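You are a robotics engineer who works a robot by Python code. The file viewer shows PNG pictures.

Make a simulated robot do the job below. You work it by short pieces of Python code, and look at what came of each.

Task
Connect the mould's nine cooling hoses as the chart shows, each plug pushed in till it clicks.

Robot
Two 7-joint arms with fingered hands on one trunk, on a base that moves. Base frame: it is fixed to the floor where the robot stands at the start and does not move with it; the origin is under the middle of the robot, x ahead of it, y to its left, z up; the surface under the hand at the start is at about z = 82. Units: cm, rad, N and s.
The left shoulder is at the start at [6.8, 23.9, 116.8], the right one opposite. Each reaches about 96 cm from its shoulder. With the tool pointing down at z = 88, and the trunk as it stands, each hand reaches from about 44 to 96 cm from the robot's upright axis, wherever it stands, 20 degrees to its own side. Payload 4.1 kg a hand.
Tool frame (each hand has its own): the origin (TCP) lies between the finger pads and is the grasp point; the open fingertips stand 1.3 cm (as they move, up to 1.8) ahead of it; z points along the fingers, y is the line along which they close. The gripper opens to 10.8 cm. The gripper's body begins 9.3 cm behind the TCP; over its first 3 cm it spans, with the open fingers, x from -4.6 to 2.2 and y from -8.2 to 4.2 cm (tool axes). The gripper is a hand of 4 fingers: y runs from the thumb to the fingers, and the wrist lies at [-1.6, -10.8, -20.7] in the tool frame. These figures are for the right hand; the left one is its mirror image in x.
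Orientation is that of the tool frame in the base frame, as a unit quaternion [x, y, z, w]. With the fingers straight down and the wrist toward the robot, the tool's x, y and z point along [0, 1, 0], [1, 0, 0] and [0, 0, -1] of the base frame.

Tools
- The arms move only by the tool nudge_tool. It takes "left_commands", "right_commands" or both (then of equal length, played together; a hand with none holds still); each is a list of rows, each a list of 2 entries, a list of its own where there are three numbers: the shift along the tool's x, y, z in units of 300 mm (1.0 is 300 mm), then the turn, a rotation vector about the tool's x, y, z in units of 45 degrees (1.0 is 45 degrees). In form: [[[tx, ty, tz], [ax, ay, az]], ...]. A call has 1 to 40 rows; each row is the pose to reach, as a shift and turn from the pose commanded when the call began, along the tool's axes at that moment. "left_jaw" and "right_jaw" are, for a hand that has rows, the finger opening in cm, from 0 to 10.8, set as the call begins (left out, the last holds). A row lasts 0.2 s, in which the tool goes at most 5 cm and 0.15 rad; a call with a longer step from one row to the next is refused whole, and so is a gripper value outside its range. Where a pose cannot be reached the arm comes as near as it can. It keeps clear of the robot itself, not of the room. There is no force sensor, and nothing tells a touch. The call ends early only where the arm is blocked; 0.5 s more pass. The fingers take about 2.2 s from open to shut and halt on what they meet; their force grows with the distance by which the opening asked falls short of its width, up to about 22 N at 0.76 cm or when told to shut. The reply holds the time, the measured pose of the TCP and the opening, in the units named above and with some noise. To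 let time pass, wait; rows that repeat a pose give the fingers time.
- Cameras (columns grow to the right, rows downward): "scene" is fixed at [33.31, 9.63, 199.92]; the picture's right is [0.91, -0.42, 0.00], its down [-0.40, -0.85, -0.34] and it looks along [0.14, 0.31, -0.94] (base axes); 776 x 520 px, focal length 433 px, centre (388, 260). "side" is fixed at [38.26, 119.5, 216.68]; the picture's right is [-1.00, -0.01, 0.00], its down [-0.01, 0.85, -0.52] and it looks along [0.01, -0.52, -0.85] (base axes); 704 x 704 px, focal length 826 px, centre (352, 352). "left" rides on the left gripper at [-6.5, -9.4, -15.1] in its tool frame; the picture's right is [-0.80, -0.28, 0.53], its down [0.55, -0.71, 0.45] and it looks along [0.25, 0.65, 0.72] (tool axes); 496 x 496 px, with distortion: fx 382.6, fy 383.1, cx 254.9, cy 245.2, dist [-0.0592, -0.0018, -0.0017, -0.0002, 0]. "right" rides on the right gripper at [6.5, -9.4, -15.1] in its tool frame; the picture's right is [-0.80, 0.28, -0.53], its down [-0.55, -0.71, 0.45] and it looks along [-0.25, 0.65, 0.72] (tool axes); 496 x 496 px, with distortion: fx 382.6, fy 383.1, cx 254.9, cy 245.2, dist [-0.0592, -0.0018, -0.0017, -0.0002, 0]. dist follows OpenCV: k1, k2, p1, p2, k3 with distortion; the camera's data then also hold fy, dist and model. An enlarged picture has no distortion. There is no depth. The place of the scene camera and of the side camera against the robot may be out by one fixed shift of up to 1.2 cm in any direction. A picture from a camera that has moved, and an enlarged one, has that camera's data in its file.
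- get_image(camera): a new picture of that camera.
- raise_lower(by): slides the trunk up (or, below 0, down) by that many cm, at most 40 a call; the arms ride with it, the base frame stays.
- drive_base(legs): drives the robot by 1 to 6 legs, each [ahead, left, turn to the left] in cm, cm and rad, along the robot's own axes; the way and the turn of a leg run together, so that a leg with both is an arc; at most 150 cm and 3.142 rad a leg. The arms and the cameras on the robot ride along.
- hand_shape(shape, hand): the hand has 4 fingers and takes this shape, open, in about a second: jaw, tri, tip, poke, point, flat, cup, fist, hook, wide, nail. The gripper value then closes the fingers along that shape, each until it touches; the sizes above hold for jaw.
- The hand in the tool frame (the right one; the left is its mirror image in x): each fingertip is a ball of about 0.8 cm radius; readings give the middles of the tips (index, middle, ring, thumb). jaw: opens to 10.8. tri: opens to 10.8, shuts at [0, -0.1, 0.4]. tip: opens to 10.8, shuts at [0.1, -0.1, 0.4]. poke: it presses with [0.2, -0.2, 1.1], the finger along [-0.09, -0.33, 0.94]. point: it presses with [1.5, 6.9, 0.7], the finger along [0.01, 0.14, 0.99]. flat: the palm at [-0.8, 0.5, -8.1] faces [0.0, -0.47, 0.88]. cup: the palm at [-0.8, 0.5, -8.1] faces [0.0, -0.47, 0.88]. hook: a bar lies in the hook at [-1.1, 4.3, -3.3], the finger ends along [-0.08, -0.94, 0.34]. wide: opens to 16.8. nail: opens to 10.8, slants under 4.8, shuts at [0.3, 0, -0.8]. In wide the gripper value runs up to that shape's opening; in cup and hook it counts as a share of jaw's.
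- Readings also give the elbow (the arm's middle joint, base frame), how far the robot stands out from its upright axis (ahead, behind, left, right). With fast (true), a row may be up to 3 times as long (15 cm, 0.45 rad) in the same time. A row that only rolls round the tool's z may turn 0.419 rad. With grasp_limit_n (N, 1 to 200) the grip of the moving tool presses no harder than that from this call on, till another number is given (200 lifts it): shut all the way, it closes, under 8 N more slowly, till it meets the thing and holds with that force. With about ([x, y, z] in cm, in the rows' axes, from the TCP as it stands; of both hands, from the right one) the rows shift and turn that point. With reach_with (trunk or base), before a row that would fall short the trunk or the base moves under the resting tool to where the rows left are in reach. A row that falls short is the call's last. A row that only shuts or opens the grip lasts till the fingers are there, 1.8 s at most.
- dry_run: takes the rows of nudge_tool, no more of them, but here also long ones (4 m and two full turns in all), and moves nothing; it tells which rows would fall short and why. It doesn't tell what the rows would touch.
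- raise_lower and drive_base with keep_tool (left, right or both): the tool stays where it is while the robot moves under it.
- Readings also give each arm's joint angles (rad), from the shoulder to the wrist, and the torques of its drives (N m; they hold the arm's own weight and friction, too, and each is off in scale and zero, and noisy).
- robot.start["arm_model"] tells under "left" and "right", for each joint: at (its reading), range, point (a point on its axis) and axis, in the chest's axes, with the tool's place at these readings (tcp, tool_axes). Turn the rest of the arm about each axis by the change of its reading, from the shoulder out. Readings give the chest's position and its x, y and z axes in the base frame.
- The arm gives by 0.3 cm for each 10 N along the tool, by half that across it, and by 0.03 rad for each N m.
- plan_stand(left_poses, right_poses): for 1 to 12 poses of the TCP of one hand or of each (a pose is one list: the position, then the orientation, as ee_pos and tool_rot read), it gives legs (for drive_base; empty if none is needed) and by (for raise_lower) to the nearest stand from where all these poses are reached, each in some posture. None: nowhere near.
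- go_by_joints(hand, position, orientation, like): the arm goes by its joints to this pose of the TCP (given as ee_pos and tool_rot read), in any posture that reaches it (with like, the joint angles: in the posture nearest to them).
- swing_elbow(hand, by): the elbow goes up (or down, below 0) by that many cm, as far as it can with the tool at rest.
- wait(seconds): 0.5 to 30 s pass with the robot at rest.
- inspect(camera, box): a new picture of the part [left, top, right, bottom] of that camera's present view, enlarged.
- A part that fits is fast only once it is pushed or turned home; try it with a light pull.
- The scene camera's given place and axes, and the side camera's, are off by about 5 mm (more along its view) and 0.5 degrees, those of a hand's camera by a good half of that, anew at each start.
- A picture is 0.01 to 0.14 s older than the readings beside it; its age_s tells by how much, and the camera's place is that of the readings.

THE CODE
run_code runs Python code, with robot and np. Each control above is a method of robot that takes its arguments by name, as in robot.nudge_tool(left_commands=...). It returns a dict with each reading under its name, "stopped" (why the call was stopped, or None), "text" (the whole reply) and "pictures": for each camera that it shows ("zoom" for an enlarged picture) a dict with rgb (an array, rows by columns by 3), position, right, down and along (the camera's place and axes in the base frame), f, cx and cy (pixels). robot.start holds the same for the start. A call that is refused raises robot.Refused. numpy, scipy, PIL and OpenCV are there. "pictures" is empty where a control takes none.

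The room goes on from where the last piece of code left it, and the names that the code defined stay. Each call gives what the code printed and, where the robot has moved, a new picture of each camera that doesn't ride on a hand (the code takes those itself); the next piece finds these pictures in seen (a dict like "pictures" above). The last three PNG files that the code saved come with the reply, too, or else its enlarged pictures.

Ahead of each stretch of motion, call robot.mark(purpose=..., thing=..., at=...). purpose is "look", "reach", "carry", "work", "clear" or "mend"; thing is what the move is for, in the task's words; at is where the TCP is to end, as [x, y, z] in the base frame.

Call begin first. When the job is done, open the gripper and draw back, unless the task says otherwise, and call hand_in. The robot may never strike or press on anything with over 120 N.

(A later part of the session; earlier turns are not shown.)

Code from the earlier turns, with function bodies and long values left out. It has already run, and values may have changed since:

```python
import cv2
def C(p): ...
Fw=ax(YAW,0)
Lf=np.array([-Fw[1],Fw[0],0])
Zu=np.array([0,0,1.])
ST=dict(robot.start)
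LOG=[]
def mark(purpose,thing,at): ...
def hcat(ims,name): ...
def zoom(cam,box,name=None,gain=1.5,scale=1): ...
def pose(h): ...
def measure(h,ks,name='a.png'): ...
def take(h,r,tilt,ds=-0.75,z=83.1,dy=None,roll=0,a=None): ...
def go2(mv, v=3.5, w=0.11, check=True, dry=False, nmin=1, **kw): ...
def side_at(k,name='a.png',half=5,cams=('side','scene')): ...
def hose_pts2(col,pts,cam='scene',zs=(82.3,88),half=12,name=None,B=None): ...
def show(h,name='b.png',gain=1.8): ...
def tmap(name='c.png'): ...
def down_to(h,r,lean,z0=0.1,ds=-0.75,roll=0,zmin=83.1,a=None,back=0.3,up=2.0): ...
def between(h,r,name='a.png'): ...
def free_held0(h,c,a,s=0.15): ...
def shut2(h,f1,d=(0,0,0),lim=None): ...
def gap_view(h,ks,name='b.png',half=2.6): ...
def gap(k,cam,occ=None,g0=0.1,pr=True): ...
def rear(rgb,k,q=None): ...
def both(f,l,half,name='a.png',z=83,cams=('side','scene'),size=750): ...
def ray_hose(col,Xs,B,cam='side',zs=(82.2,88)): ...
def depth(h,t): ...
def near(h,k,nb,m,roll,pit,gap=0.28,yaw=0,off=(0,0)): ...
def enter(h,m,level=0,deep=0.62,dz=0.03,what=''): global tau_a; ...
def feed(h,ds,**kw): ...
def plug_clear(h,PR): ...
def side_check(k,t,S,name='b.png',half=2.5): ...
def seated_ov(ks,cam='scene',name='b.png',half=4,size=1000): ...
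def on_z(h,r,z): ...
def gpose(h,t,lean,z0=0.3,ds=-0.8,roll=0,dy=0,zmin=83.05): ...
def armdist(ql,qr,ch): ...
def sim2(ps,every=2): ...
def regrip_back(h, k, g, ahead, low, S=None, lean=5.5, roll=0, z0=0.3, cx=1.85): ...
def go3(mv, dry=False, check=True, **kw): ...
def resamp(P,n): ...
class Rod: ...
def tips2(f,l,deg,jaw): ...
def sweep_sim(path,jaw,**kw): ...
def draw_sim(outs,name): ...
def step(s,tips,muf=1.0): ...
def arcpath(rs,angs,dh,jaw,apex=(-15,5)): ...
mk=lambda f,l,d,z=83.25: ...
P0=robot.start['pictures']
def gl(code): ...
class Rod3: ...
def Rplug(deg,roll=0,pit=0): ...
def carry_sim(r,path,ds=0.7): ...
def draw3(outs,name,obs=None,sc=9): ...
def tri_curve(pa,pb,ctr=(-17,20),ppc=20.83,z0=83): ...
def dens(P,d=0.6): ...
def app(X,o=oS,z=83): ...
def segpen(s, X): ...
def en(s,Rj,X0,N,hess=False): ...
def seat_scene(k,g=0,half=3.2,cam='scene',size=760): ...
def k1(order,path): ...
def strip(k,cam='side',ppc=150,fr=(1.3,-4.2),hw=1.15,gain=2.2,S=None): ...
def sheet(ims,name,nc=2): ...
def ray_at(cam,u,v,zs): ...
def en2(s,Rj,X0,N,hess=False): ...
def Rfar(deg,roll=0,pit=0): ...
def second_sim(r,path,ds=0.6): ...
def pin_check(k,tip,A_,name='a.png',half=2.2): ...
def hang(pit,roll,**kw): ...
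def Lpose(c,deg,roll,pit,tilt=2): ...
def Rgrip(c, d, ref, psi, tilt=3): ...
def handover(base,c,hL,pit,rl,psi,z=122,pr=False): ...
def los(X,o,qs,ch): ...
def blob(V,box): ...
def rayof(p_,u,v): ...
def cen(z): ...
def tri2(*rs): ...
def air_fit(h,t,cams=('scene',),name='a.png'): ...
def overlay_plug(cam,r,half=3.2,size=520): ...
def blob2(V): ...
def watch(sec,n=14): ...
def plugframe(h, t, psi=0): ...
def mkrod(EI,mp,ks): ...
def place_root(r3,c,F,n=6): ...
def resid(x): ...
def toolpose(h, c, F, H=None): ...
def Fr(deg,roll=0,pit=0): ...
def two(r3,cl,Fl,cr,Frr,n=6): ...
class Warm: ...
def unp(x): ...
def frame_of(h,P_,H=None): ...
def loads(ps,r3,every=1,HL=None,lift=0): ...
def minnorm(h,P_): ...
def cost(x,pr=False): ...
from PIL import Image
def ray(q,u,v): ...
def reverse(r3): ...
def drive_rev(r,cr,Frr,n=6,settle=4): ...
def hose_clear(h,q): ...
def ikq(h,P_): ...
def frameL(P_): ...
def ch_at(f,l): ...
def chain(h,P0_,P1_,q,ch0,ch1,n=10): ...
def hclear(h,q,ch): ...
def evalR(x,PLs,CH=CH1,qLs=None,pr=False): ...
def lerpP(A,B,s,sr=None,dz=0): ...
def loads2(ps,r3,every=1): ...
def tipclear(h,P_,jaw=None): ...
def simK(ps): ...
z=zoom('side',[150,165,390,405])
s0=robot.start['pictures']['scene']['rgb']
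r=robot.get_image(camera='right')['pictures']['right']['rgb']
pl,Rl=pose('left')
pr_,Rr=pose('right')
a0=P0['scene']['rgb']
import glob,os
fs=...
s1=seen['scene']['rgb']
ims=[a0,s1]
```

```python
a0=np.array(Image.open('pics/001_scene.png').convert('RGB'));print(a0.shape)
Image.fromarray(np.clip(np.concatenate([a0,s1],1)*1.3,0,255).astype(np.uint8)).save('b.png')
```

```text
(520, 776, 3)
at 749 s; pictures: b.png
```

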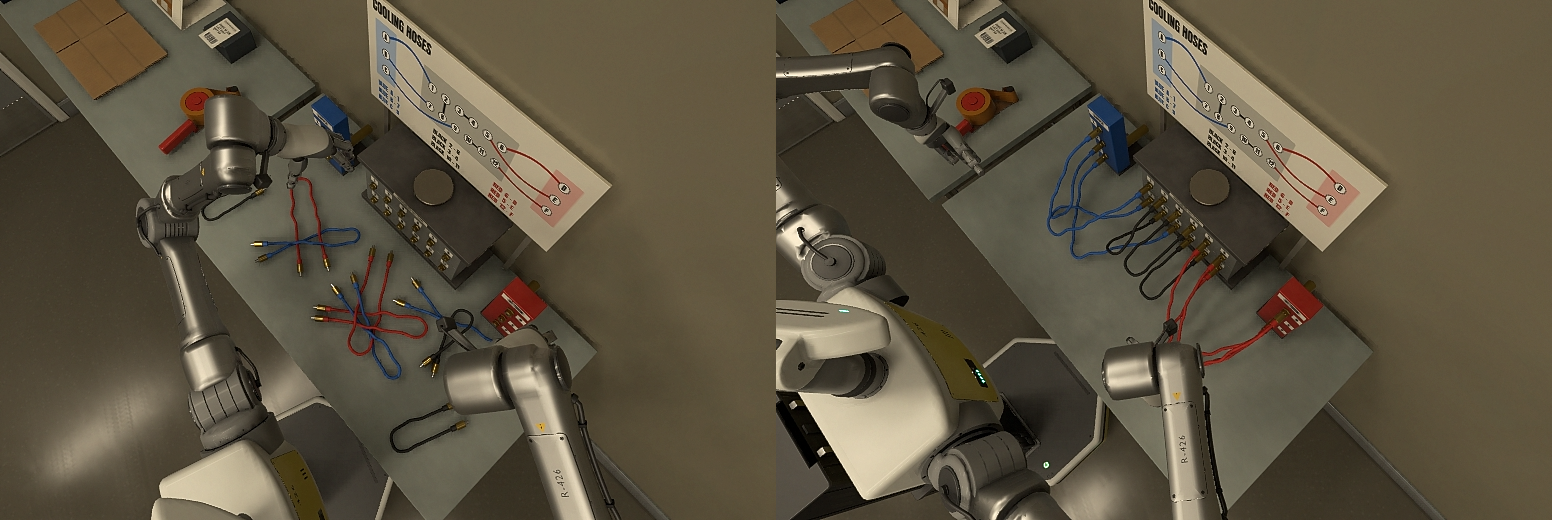

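```python
cr_=lambda a:Image.fromarray(np.clip(a[0:170,120:300]*1.5,0,255).astype(np.uint8)).resize((900,850),Image.LANCZOS)
hcat([cr_(a0),cr_(s1)],'a.png')
for n,(x0,y0,x1,y1) in dict(reel=(180,86,207,120),box=(198,12,256,62),card=(40,0,110,50),chart=(380,20,560,215),mould=(410,165,500,235),red=(500,280,545,305)).items():
    T=cv2.cvtColor(a0[y0:y1,x0:x1],cv2.COLOR_RGB2GRAY);Y0=max(0,y0-6);I=cv2.cvtColor(s1[Y0:y1+6,x0-6:x1+6],cv2.COLOR_RGB2GRAY);r=cv2.matchTemplate(I,T,cv2.TM_CCOEFF_NORMED);_,mx,_,loc=cv2.minMaxLoc(r);print(n,round(mx,2),loc[0]-6,loc[1]-(y0-Y0))
```

```text
reel 0.95 0 0
box 1.0 0 0
card 0.79 0 0
chart 1.0 0 0
mould 0.99 0 0
red 0.98 0 0
at 749 s; pictures: a.png
```

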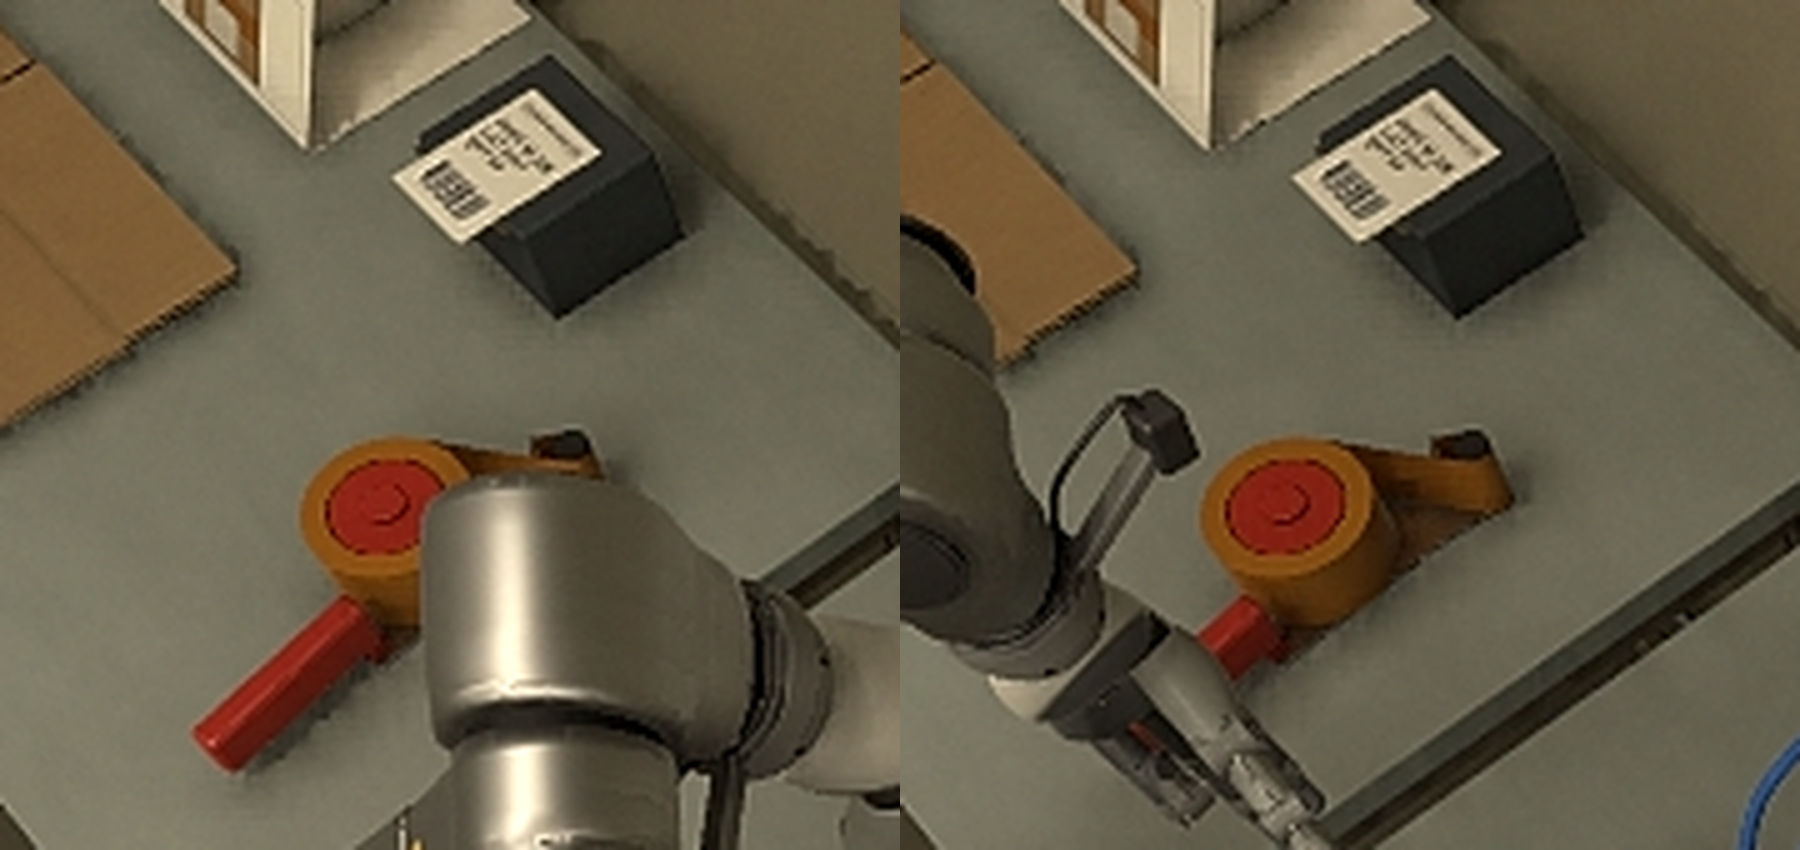

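Request:
hand_in()

```text
Handed in.
```

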